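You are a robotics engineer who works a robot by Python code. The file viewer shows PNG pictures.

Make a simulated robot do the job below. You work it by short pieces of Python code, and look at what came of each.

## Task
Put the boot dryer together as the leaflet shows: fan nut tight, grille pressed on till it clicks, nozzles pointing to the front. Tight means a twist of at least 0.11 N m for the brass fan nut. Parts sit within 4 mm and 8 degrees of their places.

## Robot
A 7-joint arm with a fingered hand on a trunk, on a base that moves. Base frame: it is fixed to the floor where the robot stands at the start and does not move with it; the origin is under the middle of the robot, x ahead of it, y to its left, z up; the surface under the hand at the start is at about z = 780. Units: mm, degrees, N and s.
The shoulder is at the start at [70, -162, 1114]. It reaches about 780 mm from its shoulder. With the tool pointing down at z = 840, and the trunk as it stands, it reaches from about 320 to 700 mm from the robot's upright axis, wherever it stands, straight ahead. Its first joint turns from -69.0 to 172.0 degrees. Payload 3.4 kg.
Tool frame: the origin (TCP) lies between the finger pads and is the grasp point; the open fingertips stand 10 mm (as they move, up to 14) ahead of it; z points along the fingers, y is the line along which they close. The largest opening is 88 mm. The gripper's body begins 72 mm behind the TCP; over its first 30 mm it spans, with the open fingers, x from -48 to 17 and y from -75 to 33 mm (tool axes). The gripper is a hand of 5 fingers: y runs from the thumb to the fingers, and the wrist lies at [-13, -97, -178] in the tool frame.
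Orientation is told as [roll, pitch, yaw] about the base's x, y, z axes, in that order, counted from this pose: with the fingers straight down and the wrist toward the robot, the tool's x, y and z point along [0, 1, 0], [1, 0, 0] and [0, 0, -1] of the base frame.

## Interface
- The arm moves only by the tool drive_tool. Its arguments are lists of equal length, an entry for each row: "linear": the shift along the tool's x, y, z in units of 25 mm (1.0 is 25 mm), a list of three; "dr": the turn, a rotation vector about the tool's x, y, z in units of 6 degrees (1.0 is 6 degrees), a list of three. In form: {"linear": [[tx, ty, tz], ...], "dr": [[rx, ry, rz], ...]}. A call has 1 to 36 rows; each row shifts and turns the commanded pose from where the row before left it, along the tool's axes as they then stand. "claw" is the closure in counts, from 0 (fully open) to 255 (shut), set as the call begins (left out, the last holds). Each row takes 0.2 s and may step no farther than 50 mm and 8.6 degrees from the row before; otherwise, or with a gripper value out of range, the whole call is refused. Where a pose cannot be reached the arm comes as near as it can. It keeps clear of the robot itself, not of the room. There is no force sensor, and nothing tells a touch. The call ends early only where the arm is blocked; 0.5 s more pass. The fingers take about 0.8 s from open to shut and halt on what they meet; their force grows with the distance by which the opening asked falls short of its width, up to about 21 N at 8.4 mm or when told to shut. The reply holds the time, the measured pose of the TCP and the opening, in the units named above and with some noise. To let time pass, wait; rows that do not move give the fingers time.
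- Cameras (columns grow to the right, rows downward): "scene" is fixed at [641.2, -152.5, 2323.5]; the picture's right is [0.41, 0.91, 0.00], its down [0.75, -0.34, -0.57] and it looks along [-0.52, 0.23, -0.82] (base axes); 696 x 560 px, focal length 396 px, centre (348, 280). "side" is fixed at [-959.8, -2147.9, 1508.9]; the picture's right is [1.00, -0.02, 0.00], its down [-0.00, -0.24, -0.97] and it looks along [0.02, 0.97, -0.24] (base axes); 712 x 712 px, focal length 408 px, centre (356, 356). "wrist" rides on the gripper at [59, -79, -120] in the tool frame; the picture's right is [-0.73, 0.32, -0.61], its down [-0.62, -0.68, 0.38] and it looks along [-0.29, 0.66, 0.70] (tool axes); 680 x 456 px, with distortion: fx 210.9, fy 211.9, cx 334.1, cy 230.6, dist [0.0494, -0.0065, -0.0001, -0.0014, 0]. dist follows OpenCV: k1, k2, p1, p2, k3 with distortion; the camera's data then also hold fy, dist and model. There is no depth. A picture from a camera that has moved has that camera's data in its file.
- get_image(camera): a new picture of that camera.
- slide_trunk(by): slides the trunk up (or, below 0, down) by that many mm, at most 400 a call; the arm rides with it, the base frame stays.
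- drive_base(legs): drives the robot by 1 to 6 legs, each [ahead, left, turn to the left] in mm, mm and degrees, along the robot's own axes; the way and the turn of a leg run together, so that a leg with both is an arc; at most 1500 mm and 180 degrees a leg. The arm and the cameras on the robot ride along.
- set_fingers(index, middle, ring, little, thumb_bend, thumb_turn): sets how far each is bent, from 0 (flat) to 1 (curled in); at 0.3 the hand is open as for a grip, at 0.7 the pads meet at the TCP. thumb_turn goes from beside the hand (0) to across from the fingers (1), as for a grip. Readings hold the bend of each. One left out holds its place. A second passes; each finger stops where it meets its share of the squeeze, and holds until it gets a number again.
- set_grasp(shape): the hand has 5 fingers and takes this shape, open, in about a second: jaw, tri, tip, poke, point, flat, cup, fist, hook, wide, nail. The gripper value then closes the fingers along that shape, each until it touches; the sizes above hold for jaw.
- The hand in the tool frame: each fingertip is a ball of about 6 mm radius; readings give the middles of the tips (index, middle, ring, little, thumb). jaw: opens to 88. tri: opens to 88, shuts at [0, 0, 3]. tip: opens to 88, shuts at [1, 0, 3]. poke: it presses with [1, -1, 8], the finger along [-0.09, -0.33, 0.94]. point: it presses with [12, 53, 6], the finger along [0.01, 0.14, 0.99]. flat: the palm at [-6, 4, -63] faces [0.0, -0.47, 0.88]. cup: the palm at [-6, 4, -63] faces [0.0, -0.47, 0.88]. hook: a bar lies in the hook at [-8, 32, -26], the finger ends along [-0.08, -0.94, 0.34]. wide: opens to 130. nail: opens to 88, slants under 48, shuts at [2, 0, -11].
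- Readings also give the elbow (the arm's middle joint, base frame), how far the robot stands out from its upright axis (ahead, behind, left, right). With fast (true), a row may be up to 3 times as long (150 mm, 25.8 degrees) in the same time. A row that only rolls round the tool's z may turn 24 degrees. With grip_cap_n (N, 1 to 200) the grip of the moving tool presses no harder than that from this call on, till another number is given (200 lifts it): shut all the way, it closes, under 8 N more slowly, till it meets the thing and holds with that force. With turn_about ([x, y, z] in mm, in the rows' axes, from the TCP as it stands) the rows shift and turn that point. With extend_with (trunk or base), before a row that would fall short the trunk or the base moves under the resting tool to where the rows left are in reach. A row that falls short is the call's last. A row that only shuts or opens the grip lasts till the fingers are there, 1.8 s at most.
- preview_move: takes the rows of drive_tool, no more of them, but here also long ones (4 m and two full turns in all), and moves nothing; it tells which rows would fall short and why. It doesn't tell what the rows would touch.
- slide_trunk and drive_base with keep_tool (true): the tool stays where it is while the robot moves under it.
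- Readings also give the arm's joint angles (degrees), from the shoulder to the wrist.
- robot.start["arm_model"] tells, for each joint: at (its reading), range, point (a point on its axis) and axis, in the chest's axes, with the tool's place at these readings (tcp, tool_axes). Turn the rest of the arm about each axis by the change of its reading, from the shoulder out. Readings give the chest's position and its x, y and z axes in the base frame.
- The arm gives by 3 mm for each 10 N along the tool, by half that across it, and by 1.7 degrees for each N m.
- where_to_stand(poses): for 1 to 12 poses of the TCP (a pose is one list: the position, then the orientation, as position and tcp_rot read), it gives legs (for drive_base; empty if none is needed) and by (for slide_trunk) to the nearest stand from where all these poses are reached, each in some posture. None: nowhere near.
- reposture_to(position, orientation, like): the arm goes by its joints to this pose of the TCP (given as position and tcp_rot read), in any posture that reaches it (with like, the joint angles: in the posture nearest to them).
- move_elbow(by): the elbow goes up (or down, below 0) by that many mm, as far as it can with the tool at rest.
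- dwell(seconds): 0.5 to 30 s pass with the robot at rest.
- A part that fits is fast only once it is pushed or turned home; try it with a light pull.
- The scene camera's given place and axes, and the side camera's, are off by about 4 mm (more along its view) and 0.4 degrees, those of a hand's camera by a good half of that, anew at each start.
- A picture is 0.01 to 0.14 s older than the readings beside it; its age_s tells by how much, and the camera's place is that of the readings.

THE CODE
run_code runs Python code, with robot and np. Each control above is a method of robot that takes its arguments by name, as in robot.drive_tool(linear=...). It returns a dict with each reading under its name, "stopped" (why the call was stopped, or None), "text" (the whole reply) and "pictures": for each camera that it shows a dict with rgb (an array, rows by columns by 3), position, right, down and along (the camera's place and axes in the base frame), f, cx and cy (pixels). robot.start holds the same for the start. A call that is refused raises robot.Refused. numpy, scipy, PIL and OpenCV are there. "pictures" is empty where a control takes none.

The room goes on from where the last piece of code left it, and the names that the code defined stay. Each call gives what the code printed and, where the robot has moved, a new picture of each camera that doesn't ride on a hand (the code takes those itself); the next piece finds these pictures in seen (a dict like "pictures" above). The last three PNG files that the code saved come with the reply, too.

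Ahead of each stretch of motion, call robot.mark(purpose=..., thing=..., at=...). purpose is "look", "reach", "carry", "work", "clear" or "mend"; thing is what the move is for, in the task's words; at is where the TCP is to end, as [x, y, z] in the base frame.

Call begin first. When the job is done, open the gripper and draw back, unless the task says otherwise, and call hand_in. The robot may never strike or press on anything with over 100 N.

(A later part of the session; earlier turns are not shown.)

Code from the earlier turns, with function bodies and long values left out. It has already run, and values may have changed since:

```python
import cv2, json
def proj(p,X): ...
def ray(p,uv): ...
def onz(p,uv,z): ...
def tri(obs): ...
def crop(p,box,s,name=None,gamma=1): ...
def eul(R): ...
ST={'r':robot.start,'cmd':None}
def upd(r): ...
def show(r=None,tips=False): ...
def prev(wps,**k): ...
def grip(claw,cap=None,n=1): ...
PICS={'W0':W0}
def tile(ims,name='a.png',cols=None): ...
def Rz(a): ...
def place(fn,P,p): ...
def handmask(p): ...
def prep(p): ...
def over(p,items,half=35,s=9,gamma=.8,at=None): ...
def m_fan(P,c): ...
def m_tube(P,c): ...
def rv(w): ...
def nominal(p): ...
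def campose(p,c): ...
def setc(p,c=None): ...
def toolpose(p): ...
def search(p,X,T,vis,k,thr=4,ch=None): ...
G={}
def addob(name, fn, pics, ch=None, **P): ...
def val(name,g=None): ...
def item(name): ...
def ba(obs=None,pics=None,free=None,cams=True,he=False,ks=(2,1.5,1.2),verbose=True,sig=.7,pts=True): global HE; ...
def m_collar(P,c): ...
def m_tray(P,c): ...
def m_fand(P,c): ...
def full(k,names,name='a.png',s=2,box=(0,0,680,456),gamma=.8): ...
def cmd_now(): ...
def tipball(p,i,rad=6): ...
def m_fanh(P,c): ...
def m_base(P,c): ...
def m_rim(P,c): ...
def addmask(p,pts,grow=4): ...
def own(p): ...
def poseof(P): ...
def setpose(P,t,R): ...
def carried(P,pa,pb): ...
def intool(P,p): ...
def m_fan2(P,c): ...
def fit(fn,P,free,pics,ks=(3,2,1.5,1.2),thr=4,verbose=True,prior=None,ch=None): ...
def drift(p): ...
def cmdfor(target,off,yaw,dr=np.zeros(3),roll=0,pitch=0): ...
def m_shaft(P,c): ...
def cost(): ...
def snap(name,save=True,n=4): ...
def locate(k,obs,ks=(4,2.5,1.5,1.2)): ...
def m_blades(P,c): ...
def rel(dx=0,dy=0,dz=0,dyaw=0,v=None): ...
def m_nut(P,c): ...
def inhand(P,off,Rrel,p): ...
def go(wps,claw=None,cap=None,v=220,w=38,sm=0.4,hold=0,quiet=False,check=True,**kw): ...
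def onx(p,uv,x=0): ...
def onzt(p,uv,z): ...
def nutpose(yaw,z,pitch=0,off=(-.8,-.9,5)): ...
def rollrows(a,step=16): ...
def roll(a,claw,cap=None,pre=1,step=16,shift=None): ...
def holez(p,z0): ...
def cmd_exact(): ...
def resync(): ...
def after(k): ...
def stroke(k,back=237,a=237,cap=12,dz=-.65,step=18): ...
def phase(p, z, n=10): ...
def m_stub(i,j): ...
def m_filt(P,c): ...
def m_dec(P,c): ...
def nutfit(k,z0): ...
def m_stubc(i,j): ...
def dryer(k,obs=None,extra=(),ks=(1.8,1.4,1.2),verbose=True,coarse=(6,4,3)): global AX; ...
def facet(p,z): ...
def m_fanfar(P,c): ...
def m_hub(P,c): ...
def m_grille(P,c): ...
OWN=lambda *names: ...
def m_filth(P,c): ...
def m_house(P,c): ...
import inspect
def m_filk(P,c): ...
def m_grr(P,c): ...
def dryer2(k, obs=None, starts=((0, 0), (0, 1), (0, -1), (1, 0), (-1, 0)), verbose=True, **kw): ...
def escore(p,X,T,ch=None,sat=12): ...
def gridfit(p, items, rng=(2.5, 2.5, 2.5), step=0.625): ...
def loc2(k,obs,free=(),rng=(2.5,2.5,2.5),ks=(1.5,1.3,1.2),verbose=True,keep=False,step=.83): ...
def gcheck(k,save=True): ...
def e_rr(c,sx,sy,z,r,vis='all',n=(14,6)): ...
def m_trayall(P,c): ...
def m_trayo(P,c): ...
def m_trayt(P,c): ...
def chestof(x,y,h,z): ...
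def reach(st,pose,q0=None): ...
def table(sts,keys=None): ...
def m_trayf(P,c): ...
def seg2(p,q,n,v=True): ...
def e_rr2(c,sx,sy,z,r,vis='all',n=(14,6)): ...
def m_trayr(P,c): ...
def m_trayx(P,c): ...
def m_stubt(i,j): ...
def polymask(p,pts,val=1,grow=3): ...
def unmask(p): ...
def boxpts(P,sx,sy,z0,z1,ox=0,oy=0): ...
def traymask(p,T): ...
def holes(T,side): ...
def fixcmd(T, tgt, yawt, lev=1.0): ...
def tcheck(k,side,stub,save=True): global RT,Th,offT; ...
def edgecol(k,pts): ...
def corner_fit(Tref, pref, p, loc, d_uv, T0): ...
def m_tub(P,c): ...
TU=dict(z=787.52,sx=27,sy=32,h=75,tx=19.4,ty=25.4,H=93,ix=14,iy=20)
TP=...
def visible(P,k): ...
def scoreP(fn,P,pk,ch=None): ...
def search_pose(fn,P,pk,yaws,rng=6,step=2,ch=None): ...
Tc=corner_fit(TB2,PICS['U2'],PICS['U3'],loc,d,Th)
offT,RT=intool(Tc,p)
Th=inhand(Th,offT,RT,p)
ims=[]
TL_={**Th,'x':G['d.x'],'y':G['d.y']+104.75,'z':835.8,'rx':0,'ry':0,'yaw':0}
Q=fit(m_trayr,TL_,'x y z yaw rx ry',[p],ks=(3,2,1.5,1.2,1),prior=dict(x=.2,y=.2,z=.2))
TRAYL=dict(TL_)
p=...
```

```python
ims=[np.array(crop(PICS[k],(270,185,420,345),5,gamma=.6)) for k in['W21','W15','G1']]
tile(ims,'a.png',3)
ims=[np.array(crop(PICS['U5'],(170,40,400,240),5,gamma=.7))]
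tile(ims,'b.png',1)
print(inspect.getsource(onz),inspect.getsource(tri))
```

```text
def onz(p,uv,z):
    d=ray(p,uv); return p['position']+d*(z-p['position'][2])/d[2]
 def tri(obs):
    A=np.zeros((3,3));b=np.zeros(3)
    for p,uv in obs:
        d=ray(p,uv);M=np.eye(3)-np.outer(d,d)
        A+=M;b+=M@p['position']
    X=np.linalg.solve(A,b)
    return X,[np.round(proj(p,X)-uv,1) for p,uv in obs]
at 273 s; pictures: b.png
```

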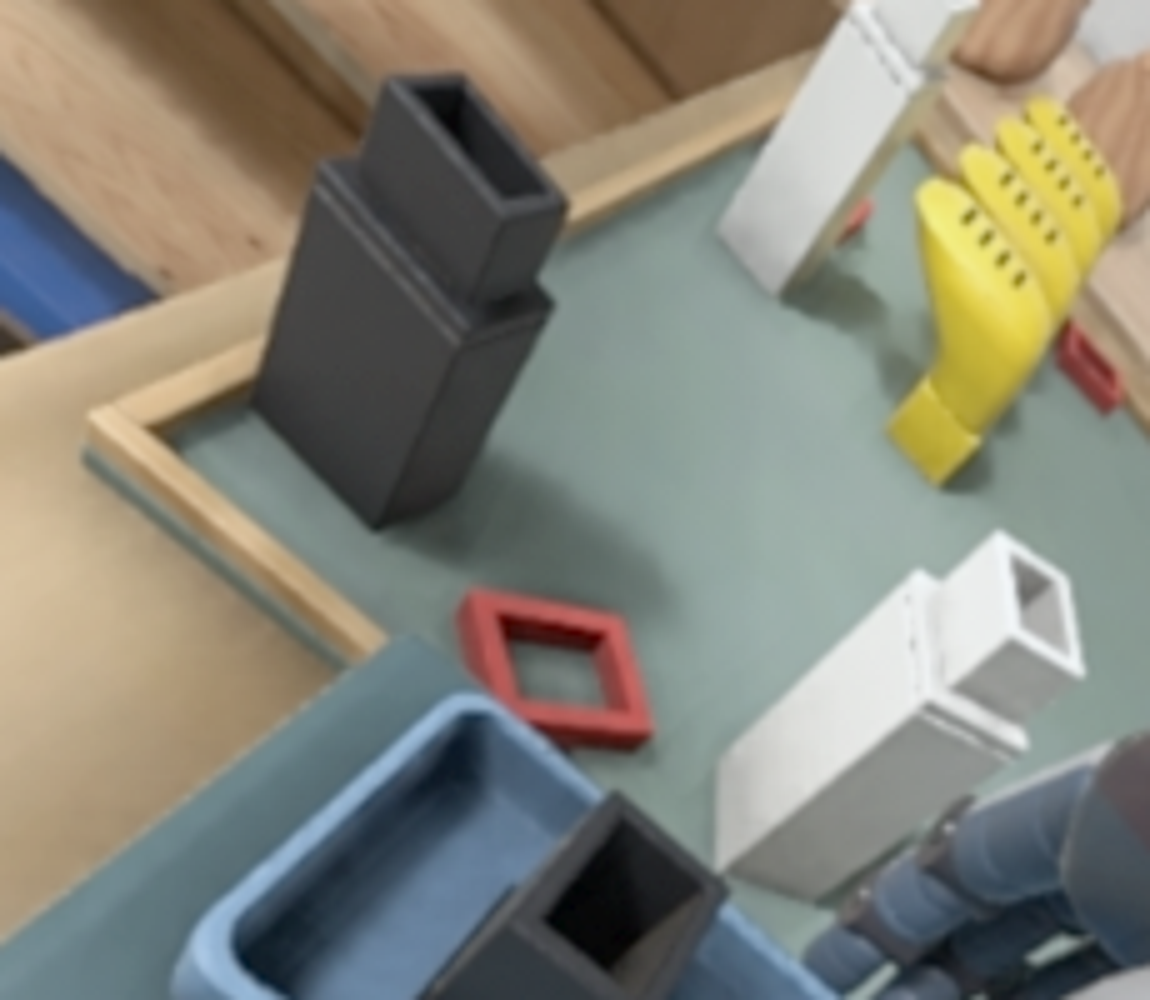

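```python
ims=[np.array(crop(PICS[k],(270,185,420,345),4,gamma=.6)) for k in['W21','W15','G1']]
tile(ims,'c.png',3)
p=PICS['U5'];b=lambda u,v:(170+u/5-.5,40+v/5-.5)
print('K1 bottom corners',[onz(p,b(*a),787.52).round(1) for a in[(252,403),(378,527),(460,492)]])
print('rim inner corner',onz(p,b(168,441),787.52))
for z in(791,793,795,797): print(z,'rim top outer corner',onz(p,b(92,410),z).round(1),'inner',onz(p,b(143,427),z).round(1),'along',onz(p,b(388,636),z).round(1))
K1=dict(TU,x=352,y=50,yaw=90,h=57,H=75)
pk=[PICS[k] for k in['U5','U4','U3','W0']]
c=np.array([onz(p,b(*a),787.52) for a in[(252,403),(378,527),(460,492)]]);K1['x'],K1['y']=((c[0]+c[2])/2)[:2];K1['yaw']=np.degrees(np.arctan2(*(c[1]-c[0])[1::-1]))+90;print(K1)
K1=fit(m_tub,K1,'x y yaw h H',pk,ks=(5,4,3,2,1.5,1.2,1))
tile([over(PICS[k],[(m_tub,K1)],half=60,s=5,gamma=.5) for k in['U5','U3','W0']],'d.png',3)
```

```text
K1 bottom corners [array([334. ,  42.1, 787.5]), array([365.2,  39.7, 787.5]), array([368.6,  65.6, 787.5])]
rim inner corner [333.69  19.53 787.52]
791 rim top outer corner [326.   10.3 791. ] inner [331.7  15.1 791. ] along [383.5  15.2 791. ]
793 rim top outer corner [327.1   8.6 793. ] inner [332.8  13.3 793. ] along [383.9  13.5 793. ]
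795 rim top outer corner [328.2   6.9 795. ] inner [333.8  11.6 795. ] along [384.4  11.7 795. ]
797 rim top outer corner [329.4   5.2 797. ] inner [334.9   9.8 797. ] along [384.9  10.  797. ]
{'z': 787.52, 'sx': 26.71283981016071, 'sy': 33.72789362626402, 'h': 57, 'tx': 19.63206536327175, 'ty': 25.34666231155565, 'H': 75, 'ix': 14.50012398681017, 'iy': 20.73441481235548, 'x': np.float64(351.28676071752), 'y': np.float64(53.84578038034205), 'yaw': np.float64(85.59032432668286)}
x=350.47(0.12) y=52.80(0.24) yaw=83.52(0.95) h=54.03(0.33) H=71.00(0.21) | n 423 res 0.56
at 273 s; pictures: c.png, d.png
```

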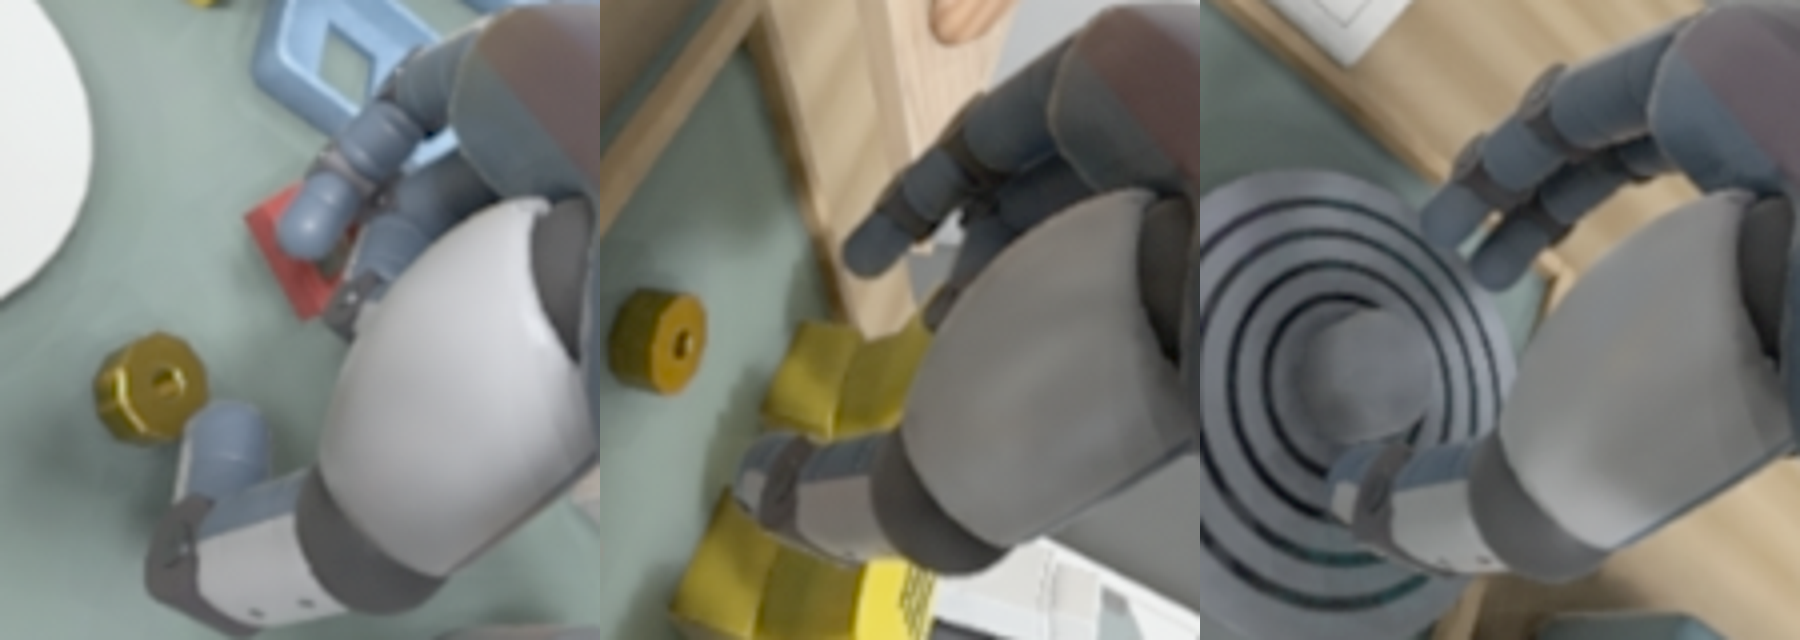

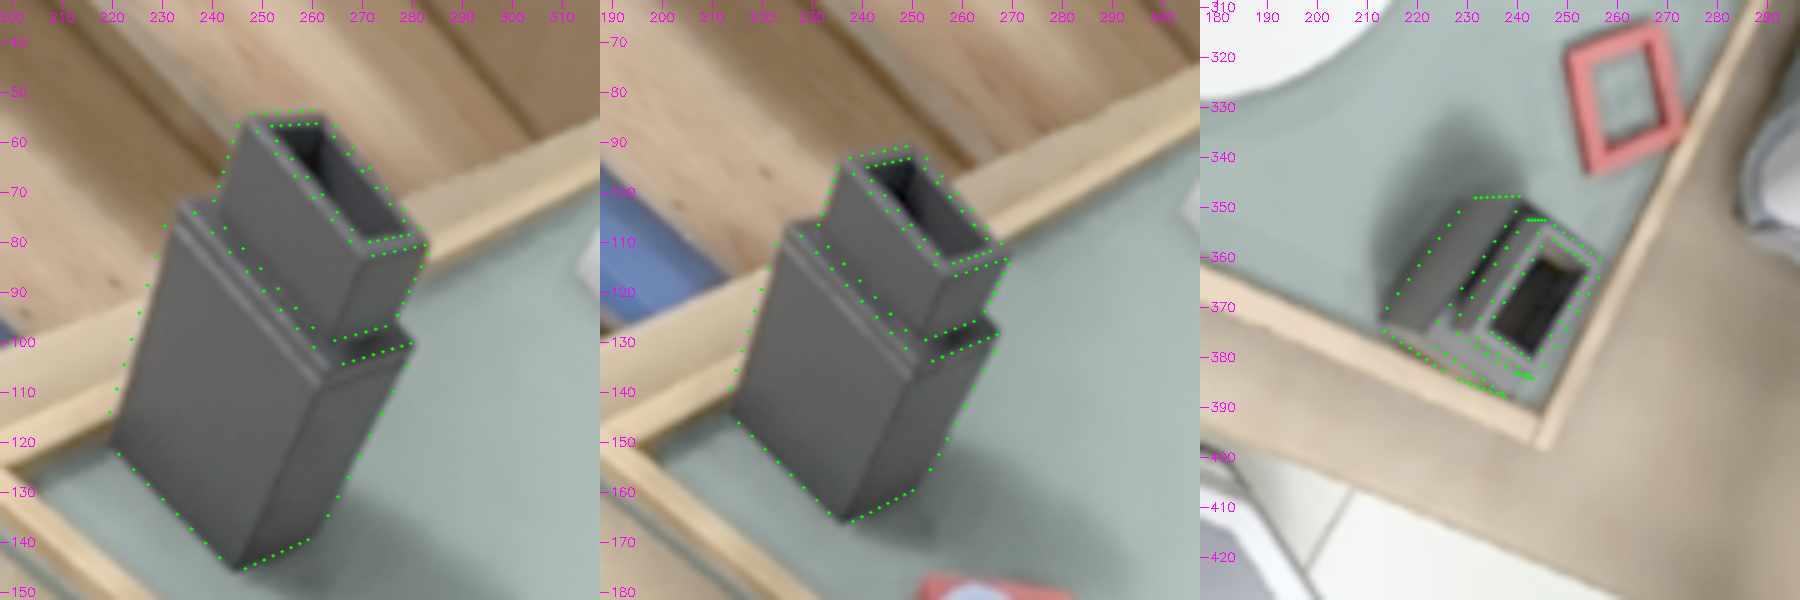

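```python
def tool_on_x(k,uv,x):
    p=PICS[k];t,R=toolpose(p);o=R.T@(p['position']-t);d=R.T@ray(p,uv);return o+d*(x-o[0])/d[0]
def tool_proj(k,X):
    p=PICS[k];t,R=toolpose(p);return proj(p,np.array(X,float)@R.T+t)
def handgrid(k,x,box=(270,170,450,350),s=5,ys=range(-60,61,10),zs=range(-90,21,10)):
    p=PICS[k];im=np.array(crop(p,box,s,gamma=.55))
    for y in ys:
        u=(tool_proj(k,[[x,y,z] for z in np.linspace(zs[0],zs[-1],30)])-box[:2]+.5)*s;cv2.polylines(im,[u.astype(np.int32)],False,(0,255,0) if y else (255,0,0),1,cv2.LINE_AA)
        cv2.putText(im,str(y),tuple(u[-1].astype(int)),0,.45,(255,255,0),1)
    for z in zs:
        u=(tool_proj(k,[[x,y,z] for y in np.linspace(ys[0],ys[-1],30)])-box[:2]+.5)*s;cv2.polylines(im,[u.astype(np.int32)],False,(0,255,0) if z else (255,0,0),1,cv2.LINE_AA)
        cv2.putText(im,str(z),tuple(u[-1].astype(int)),0,.45,(0,255,255),1)
    return im
tile([handgrid('W21',0),handgrid('W21',-8)],'e.png',2)
```

```text
at 273 s; pictures: e.png
```

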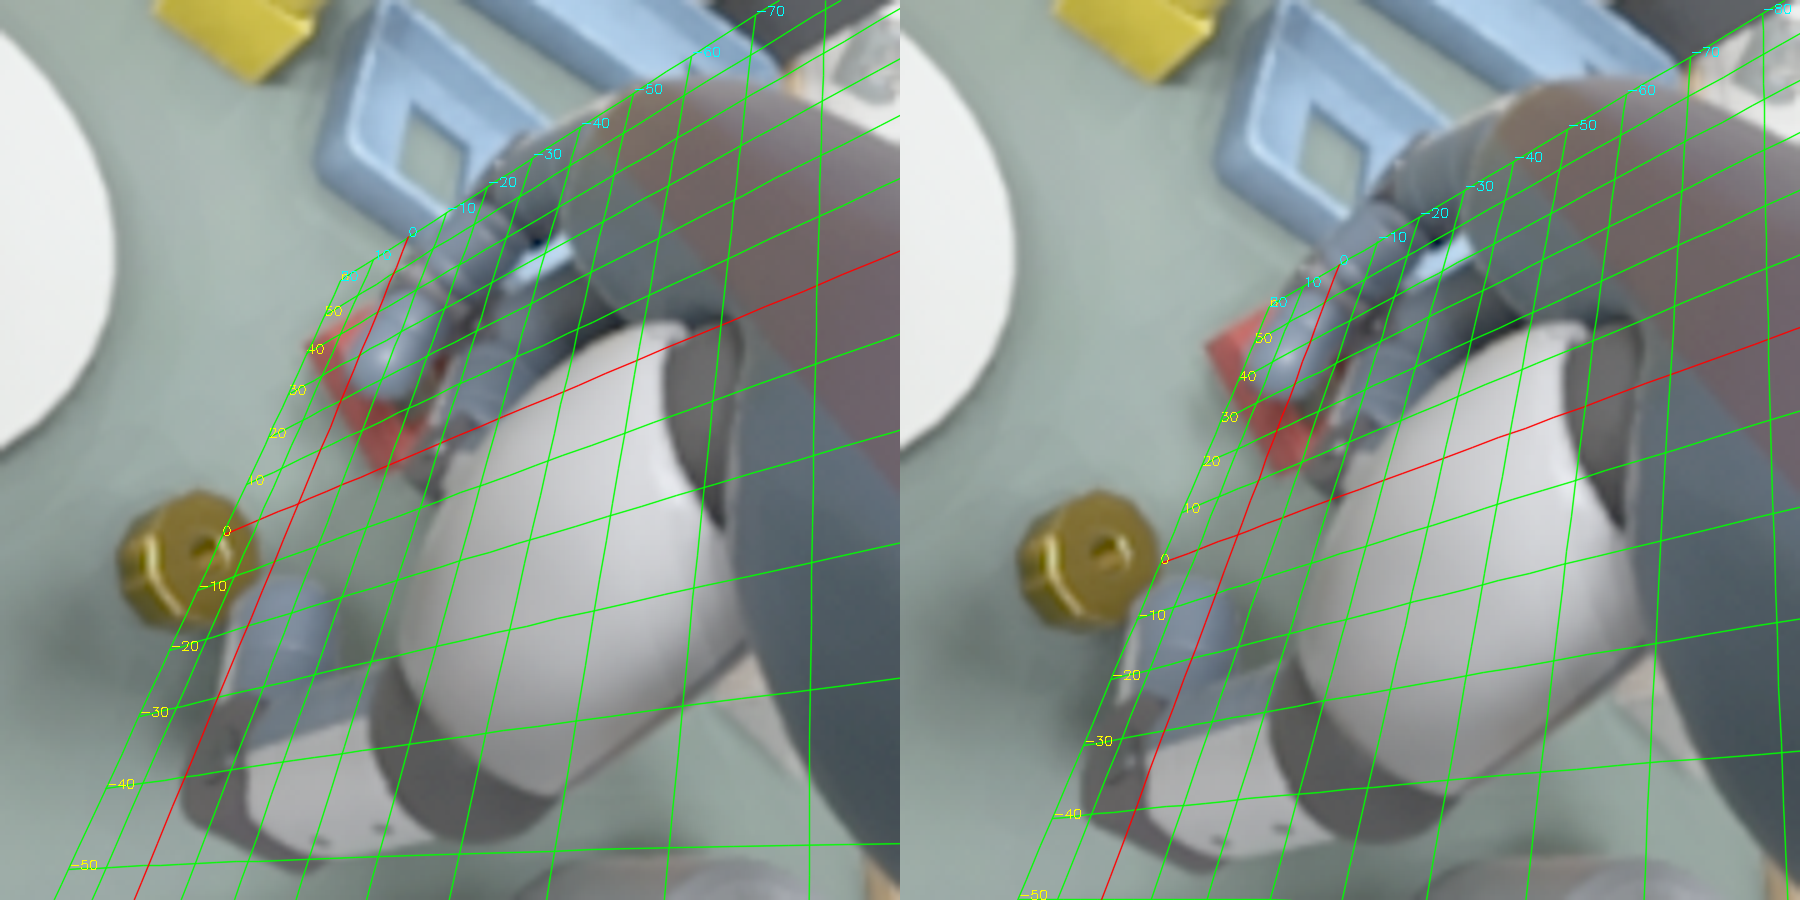

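```python
TP['K1']=K1
c=ST['cmd']
w0=[(c[0],c[1],905,0,0,90,150),(492,-40,925,0,0,78)]
w1=[(530,90,915,0,0,20),(511,198,860,0,0,-37),(511,198,783,0,0,-37)]
w2=[(511,198,860,0,0,-37),(540,60,900,0,0,-10),(544,-60,890,0,0,0),(544,-60,853,0,0,0)]
prev(w0+w1+w2,w=42)
prev(w0+[(480,20,925,0,0,20),(415,42,890,0,0,-43.6),(415,42,783,0,0,-43.6)],w=42)
```

```text
30 rows: every row is in reach
fingertips at the last pose, as now bent (base frame): [[582.0, -55.0, 850.0], [582.0, -70.0, 850.0], [583.0, -83.0, 853.0], [581.0, -95.0, 863.0], [506.0, -60.0, 851.0]]
23 rows: would fall short: row 18, 21, 22, 23 (row 18: joint 6 at its end (1 is at the shoulder); short by 3.0 mm and 3.0 degrees; another posture of the arm reaches the last pose; with extend_with the robot looks for a place from which the rows are in reach)
fingertips at the last pose, as now bent (base frame): [[446.0, 20.0, 780.0], [436.0, 9.0, 780.0], [427.0, -1.0, 783.0], [418.0, -8.0, 793.0], [387.0, 69.0, 781.0]]
at 273 s; pictures: scene, side
```

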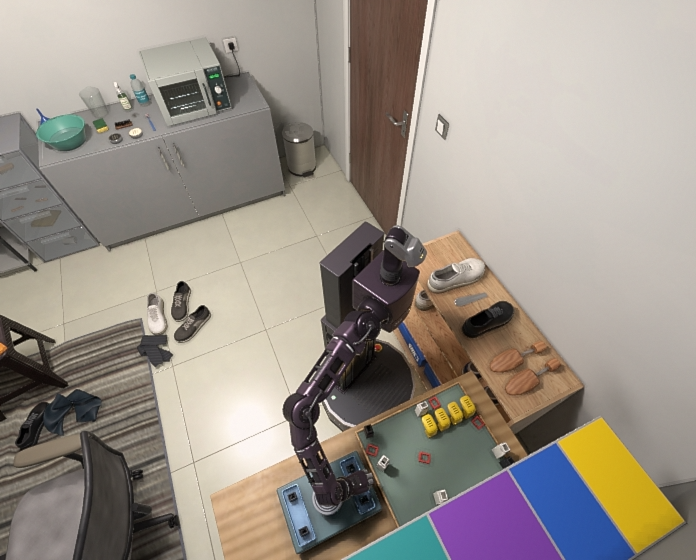

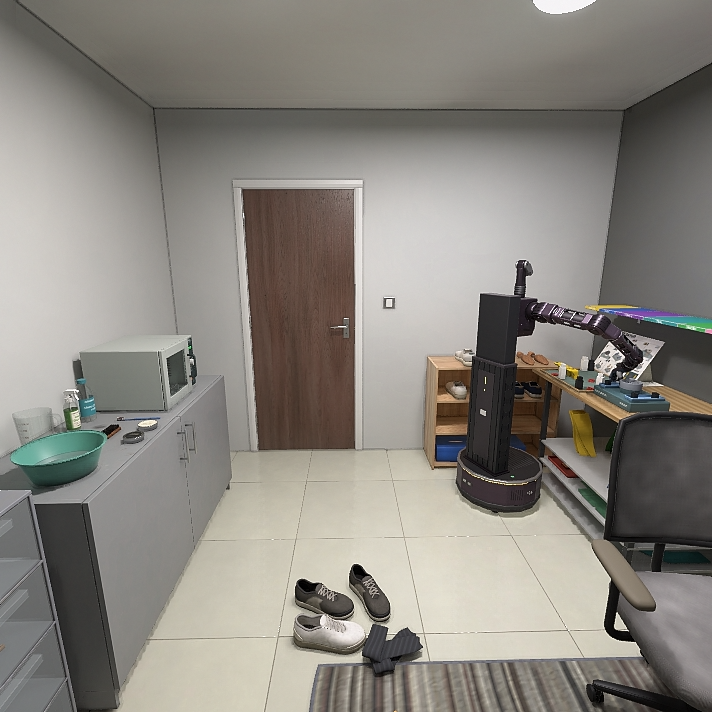

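```python
go(w0,w=42,quiet=True)
robot.mark(purpose='reach',thing='red collar',at=[511,198,783])
upd(robot.set_grasp(shape='nail'))
go([(530,90,915,0,0,20),(511,197.5,850,0,0,-37),(511,197.5,797,0,0,-37,110)],claw=136,cap=5,w=42);show(tips=True)
p=snap('C1');loc2('C1',['cB'],keep=True)
full('C1',['cB',(m_tub,TP['W3']),(m_tub,TP['W2'])],'a.png')
```

```text
t 280.4 pos [511.9, 197.4, 796.9] rot [0.0, -0.1, -37.0] open 42.1 stop None q [81.6, 40.0, -131.2, 104.2, 42.6, -78.1, 149.1] chest [3.7, 238.6, 1214.2]
  cmd [511.  197.5 797.    0.    0.  -37. ] meas-cmd [ 0.9 -0.1 -0.1  0.  -0.1  0. ]
t 280.4 pos [511.9, 197.4, 796.9] rot [0.0, -0.1, -37.0] open 42.1 stop None q [81.6, 40.0, -131.2, 104.2, 42.6, -78.1, 149.1] chest [3.7, 238.6, 1214.2]
  cmd [511.  197.5 797.    0.    0.  -37. ] meas-cmd [ 0.9 -0.1 -0.1  0.  -0.1  0. ]
  tips [[0.6, 26.6, -10.9], [-7.8, -2.9, -38.8], [-21.2, -5.2, -46.2], [-30.0, -6.9, -52.1], [0.4, -27.1, -12.0]] bend [0.59, 0.93, 0.95, 0.96, 0.38, 1.0]

C1 c-HE [ 0.5   0.38 -0.08 -0.    0.   -0.  ] sd [0.24 0.33 0.5 ]
res cB/C1:34:0.15
grid [-0.01 -0.84 -1.67] tool [511.84 197.61 797.74] [ -0.06  -0.13 -37.01] drift [ 0.84  0.11  0.74 -0.06 -0.13 -0.01]
at 280 s; pictures: scene, side, w.png, a.png
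```

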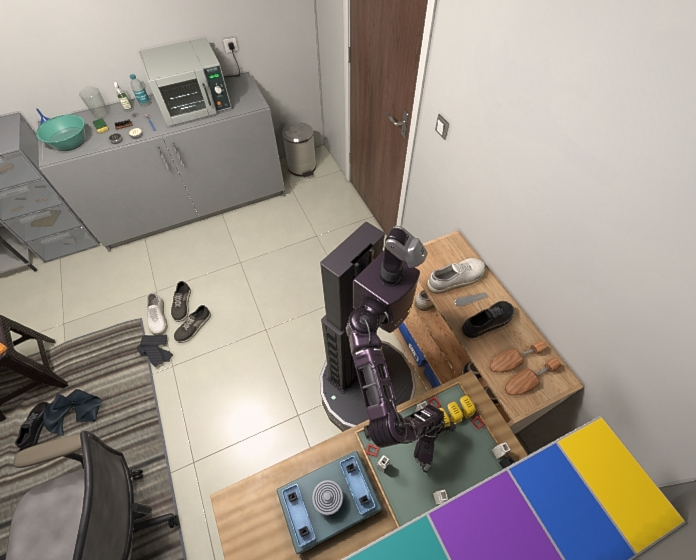

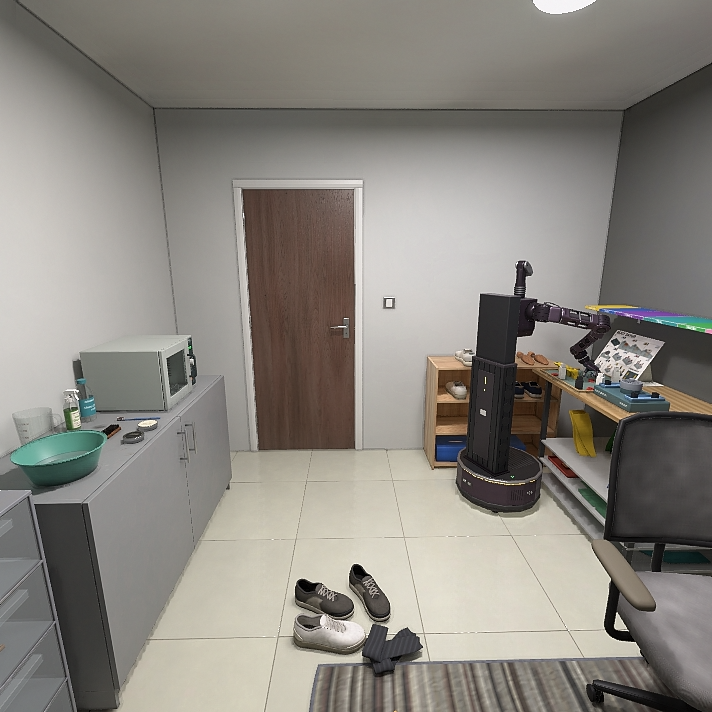

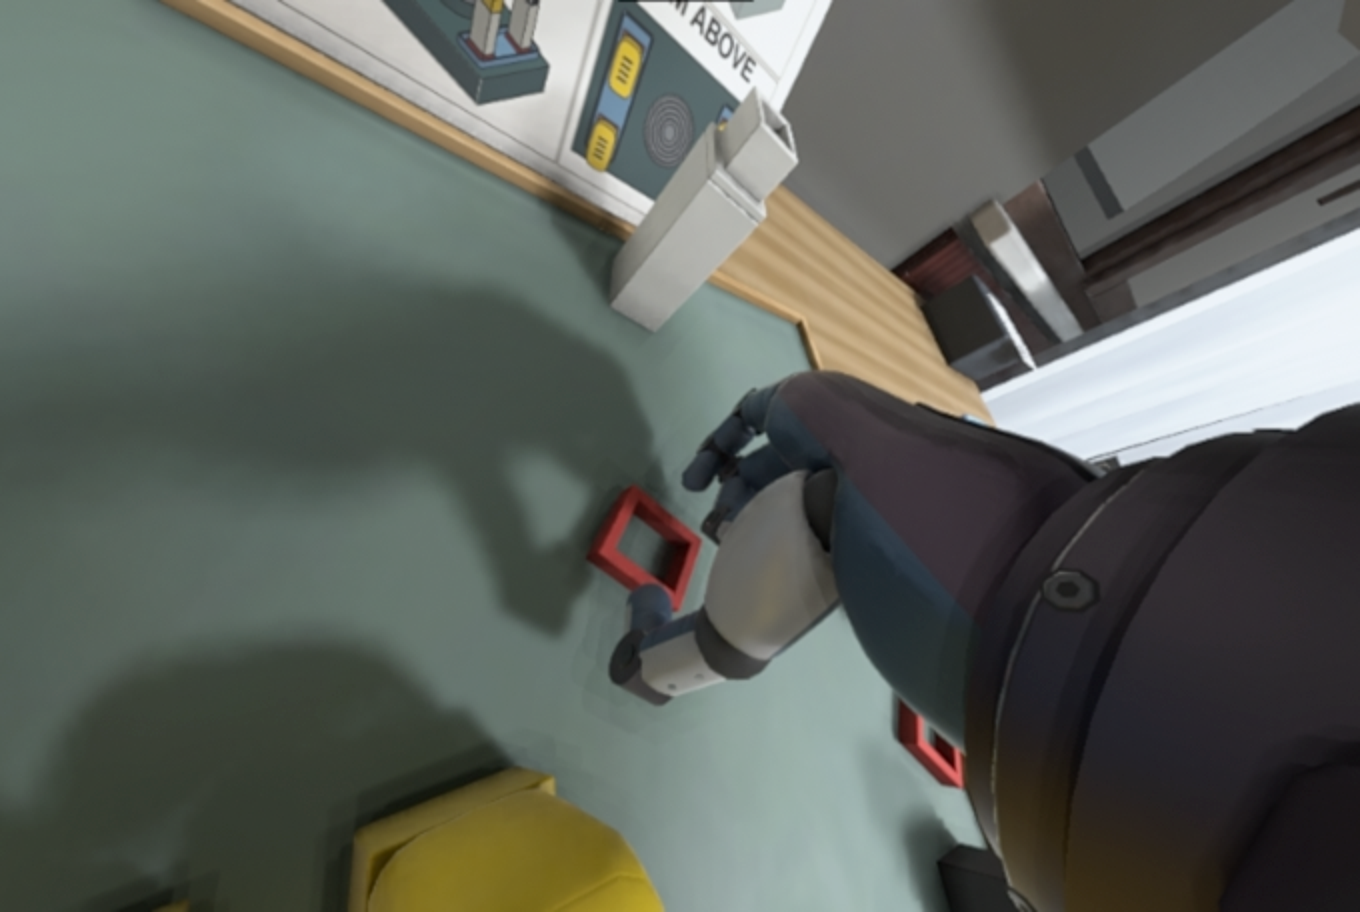

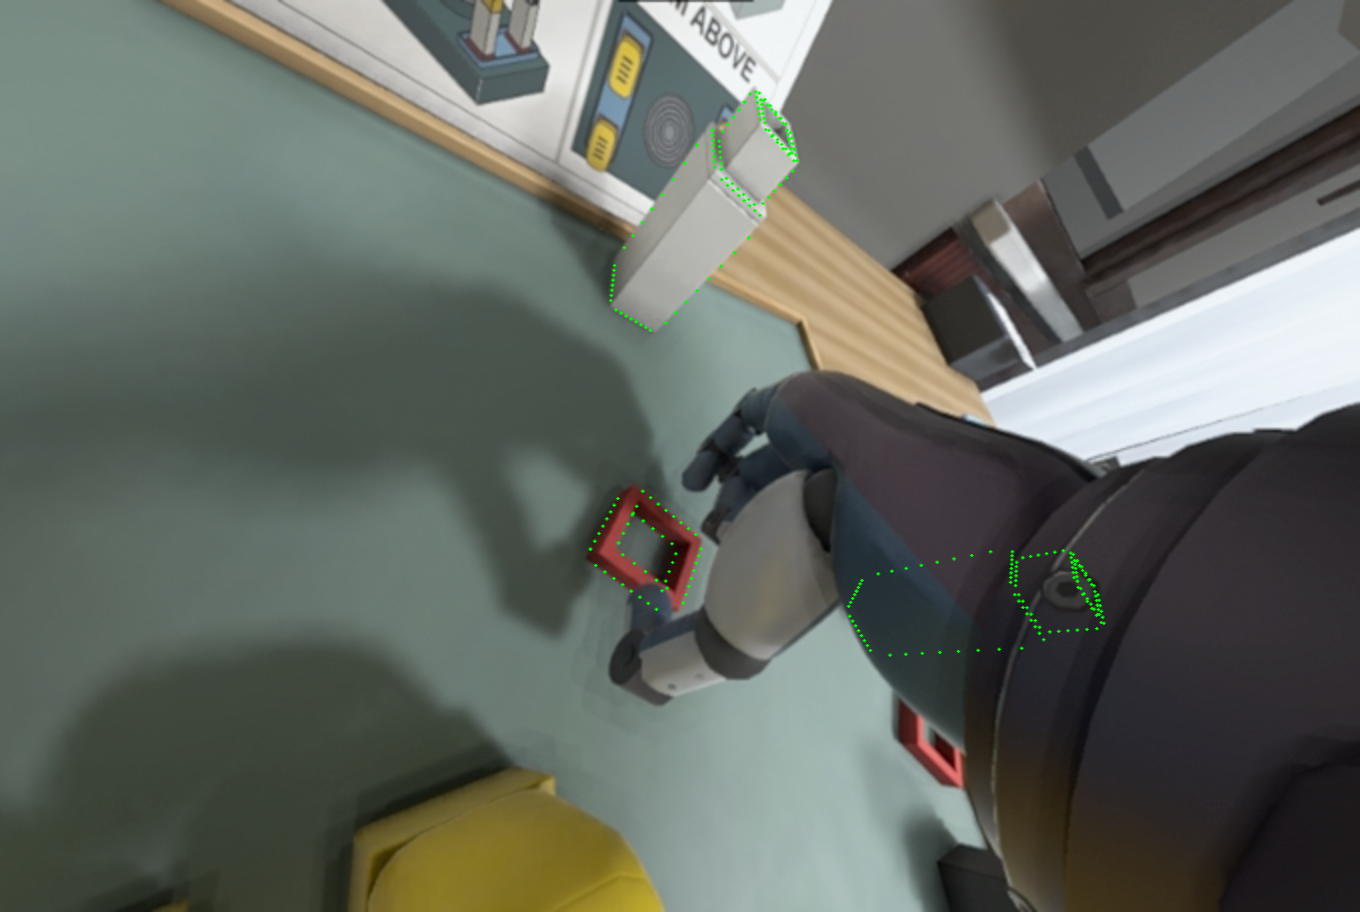

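```python
go([(510.3,198.2,781.5,0,0,-37)],v=40);show(tips=True)
p=snap('C2',False);loc2('C2',['cB'])
grip(255,5,n=5)
p=snap('C3',False)
addob('w3',m_tub,[],None,**{k:(v,) for k,v in TP['W3'].items()})
loc2('C3',['w3'])
CB=fit(m_collar,val('cB'),'x y yaw',[p],ch='red')
tile([over(PICS[k],[(m_collar,CB)],half=60,s=7,gamma=.55) for k in('C2','C3')],'a.png',2)
```

```text
t 281.4 pos [510.7, 199.5, 782.0] rot [0.0, 0.0, -36.9] open 42.3 stop None q [79.1, 38.7, -130.8, 101.6, 41.5, -77.1, 149.7] chest [3.6, 238.7, 1214.2]
  cmd [510.3 198.2 781.5   0.    0.  -37. ] meas-cmd [0.4 1.3 0.5 0.  0.  0.1]
t 281.4 pos [510.7, 199.5, 782.0] rot [0.0, 0.0, -36.9] open 42.3 stop None q [79.1, 38.7, -130.8, 101.6, 41.5, -77.1, 149.7] chest [3.6, 238.7, 1214.2]
  cmd [510.3 198.2 781.5   0.    0.  -37. ] meas-cmd [0.4 1.3 0.5 0.  0.  0.1]
  tips [[0.6, 26.6, -10.9], [-7.8, -2.9, -38.8], [-21.2, -5.2, -46.2], [-30.0, -6.9, -52.1], [0.4, -27.1, -12.0]] bend [0.59, 0.93, 0.95, 0.96, 0.38, 1.0]

C2 c-HE [ 0.63  0.42  0.11  0.   -0.    0.  ] sd [0.26 0.37 0.54]
res cB/C2:24:0.26
grid [-0.84 -0.01 -0.01] tool [511.21 199.61 782.59] [ -0.01  -0.1  -36.96] drift [ 0.91  1.41  1.09 -0.01 -0.1   0.04]
t 283.6 pos [510.3, 199.1, 782.2] rot [0.0, 0.0, -36.9] open 25.7 stop None q [79.1, 38.8, -130.8, 101.6, 41.5, -77.1, 149.7] chest [3.4, 238.6, 1214.2]
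  cmd [510.3 198.2 781.5   0.    0.  -37. ] meas-cmd [0.  0.9 0.7 0.  0.  0.1]
  tips [[2.2, 18.1, -10.5], [-7.9, -3.2, -46.9], [-20.7, -6.6, -53.3], [-31.0, -5.6, -57.9], [0.8, -20.9, -11.1]] bend [0.7, 0.99, 1.0, 1.0, 0.5, 1.0]

C3 c-HE [ 0.22  1.05  0.94  0.02 -0.01  0.01] sd [0.16 0.4  0.15]
res w3/C3:110:0.38
grid [-2.5   1.65  1.65] tool [511.09 198.52 781.92] [ -0.03  -0.08 -36.98] drift [ 0.79  0.32  0.42 -0.03 -0.08  0.02]
x=509.54(0.18) y=199.32(0.14) yaw=-36.28(0.84) | n 24 res 0.23
at 284 s; pictures: scene, side, a.png
```

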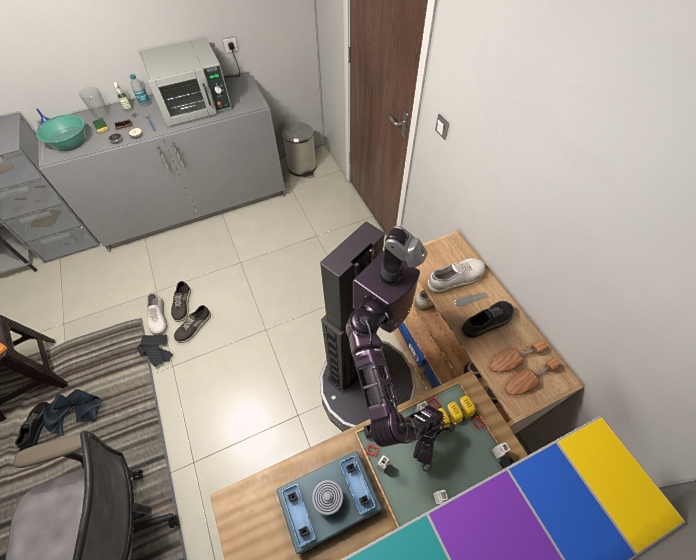

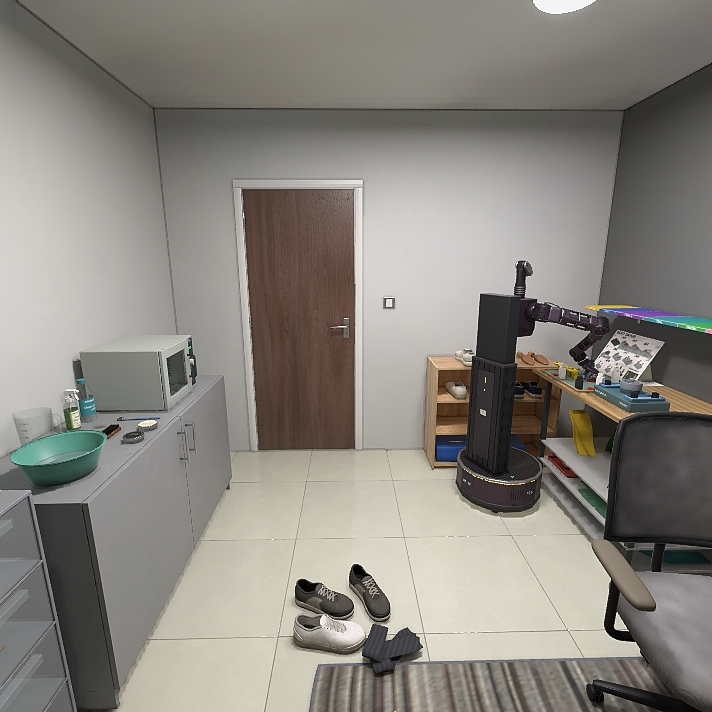

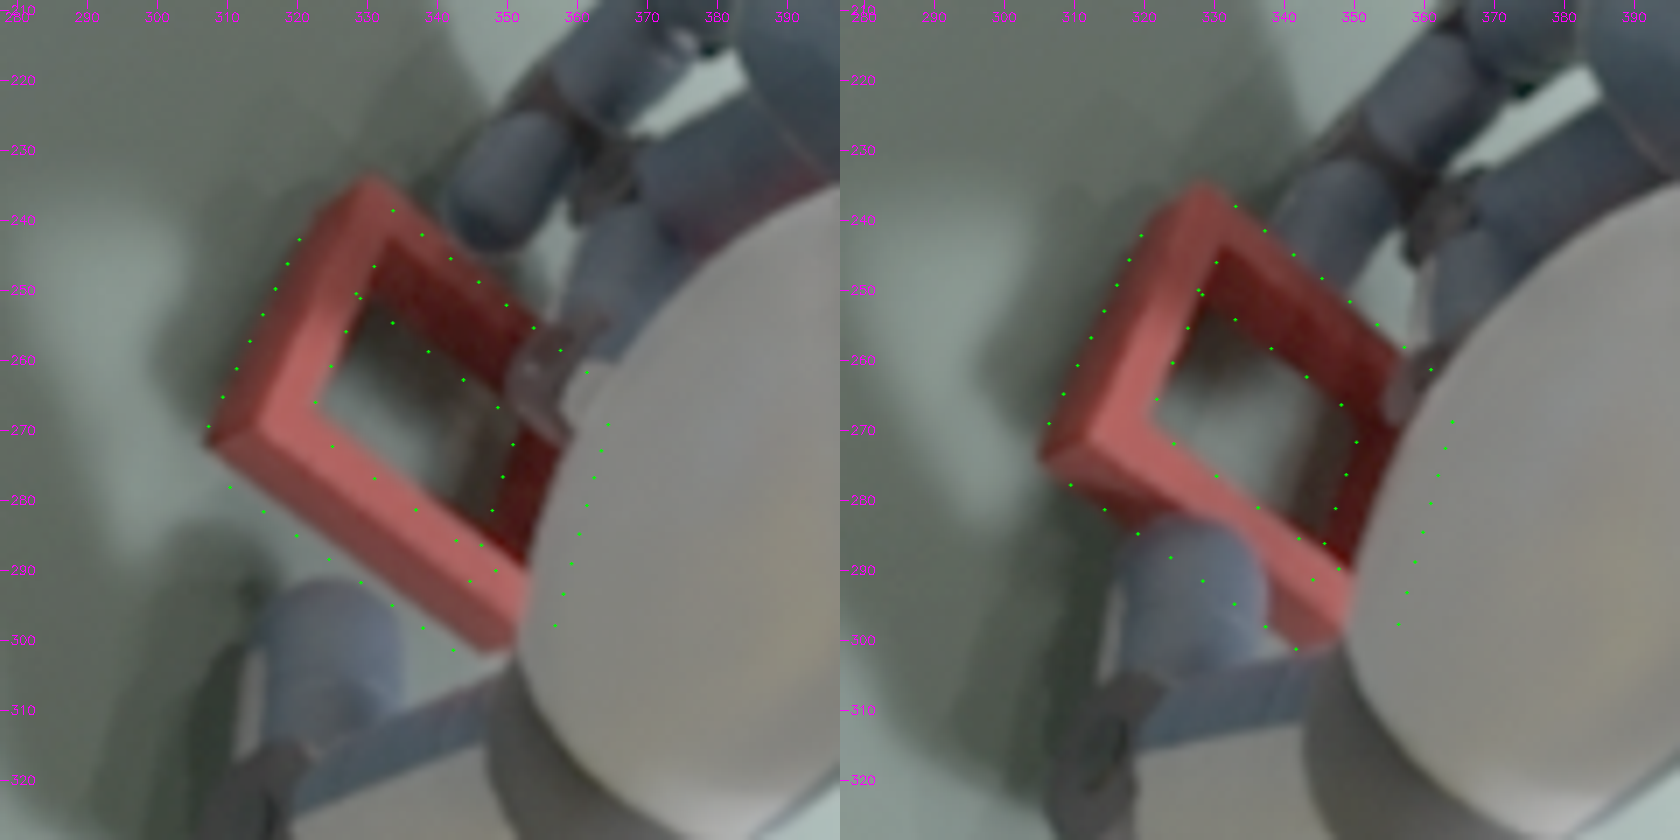

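```python
def e_box2(c,sx,sy,z0,z1,parts,n=12,tr=1.2):
    a,b=sx/2,sy/2;K=np.array([(a,b),(-a,b),(-a,-b),(a,-b)]);fv=[c[1]>b,c[0]<-a,c[1]<-b,c[0]>a]
    iv=[c[1]<b,c[0]>-a,c[1]>-b,c[0]<a];o=[]
    for i in range(4):
        p,q=K[i],K[(i+1)%4];u=(q-p)/np.linalg.norm(q-p);p=p+u*tr;q=q-u*tr
        if 't' in parts:o.append(seg2((*p,z1),(*q,z1),n))
        if 'T' in parts:o.append(seg2((*p,z1),(*q,z1),n,not fv[i]))
        if 'F' in parts:o.append(seg2((*p,z1),(*q,z1),n,fv[i]))
        if 'b' in parts:o.append(seg2((*p,z0),(*q,z0),n,fv[i]))
        if 's' in parts:o.append(seg2((*K[i],z0+tr),(*K[i],z1-tr),max(3,int((z1-z0)/3)),fv[i]!=fv[i-1]))
        if 'v' in parts:o.append(seg2((*K[i],z0+tr),(*K[i],z1-tr),max(3,int((z1-z0)/3)),fv[i] or fv[i-1]))
        if 'I' in parts: # bottom edge of an inner wall, where it shows through the hole
            X,T,v=seg2((*p,z0),(*q,z0),n,iv[i]);s=(z1-z0)/(c[2]-z0);Y=X+(np.array(c)-X)*s
            o.append((X,T,v&(abs(Y[:,0])<a-.3)&(abs(Y[:,1])<b-.3)))
    return o
def m_col(P,c): return e_box2(c,P['sx'],P['sy'],0,P['h'],'tbs')+e_box2(c,P['ix'],P['iy'],0,P['h'],'tI',n=10)
STUB=dict(FL=(-1,1),RL=(1,1),FR=(-1,-1),RR=(1,-1))
def stubxy(n):
    i,j=STUB[n];return np.array([G['d.x'],G['d.y']])+Rz(G['d.yaw'])[:2,:2]@[i*51.91,j*104.75]
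CB=fit(m_col,CB,'x y yaw',[p],ks=(1.5,1.2,1))
offC,RC=intool(CB,p);dyC=CB['yaw']-eul(toolpose(p)[1])[2];print(offC,dyC)
tg=cmdfor([*stubxy('RL'),868.8+3.5],offC,-dyC,np.array([.5,.5,.3]));print(tg)
robot.mark(purpose='carry',thing='red collar',at=[float(tg[0]),float(tg[1]),851])
go([(510.3,198.2,800,0,0,-37,42),(515,185,870,0,0,-32),(545,60,897,0,0,-8),(tg[0],tg[1]+12,890,0,0,tg[5]),tuple(tg)+(60,)],w=40);show(tips=True)
p=snap('C4');Ch=inhand(CB,offC,RC,p)
full('C4',['sRL','sFL','grD',(m_col,Ch),(m_trayr,TRAYL)],'a.png')
```

```text
x=509.62(0.20) y=199.36(0.16) yaw=-35.70(0.79) | n 63 res 0.37
[-0.21 -1.67 -5.6 ] 1.27752946719675
[545.23 -60.57 866.4    0.     0.    -1.28]
t 286.7 pos [545.1, -60.7, 866.7] rot [-0.1, 0.0, -1.2] open 25.9 stop None q [95.8, 96.0, -131.7, 101.7, 38.1, -30.5, 67.5] chest [2.9, 236.5, 1217.1]
  cmd [545.23 -60.57 866.4    0.     0.    -1.28] meas-cmd [-0.13 -0.13  0.3  -0.1   0.    0.08]
t 286.7 pos [545.1, -60.7, 866.7] rot [-0.1, 0.0, -1.2] open 25.9 stop None q [95.8, 96.0, -131.7, 101.7, 38.1, -30.5, 67.5] chest [2.9, 236.5, 1217.1]
  cmd [545.23 -60.57 866.4    0.     0.    -1.28] meas-cmd [-0.13 -0.13  0.3  -0.1   0.    0.08]
  tips [[2.2, 18.1, -10.5], [-8.2, -1.8, -48.8], [-21.0, -4.4, -53.9], [-30.6, -4.8, -57.7], [0.8, -20.9, -11.1]] bend [0.7, 1.0, 1.0, 1.0, 0.5, 1.0]
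at 287 s; pictures: scene, side, w.png, a.png
```

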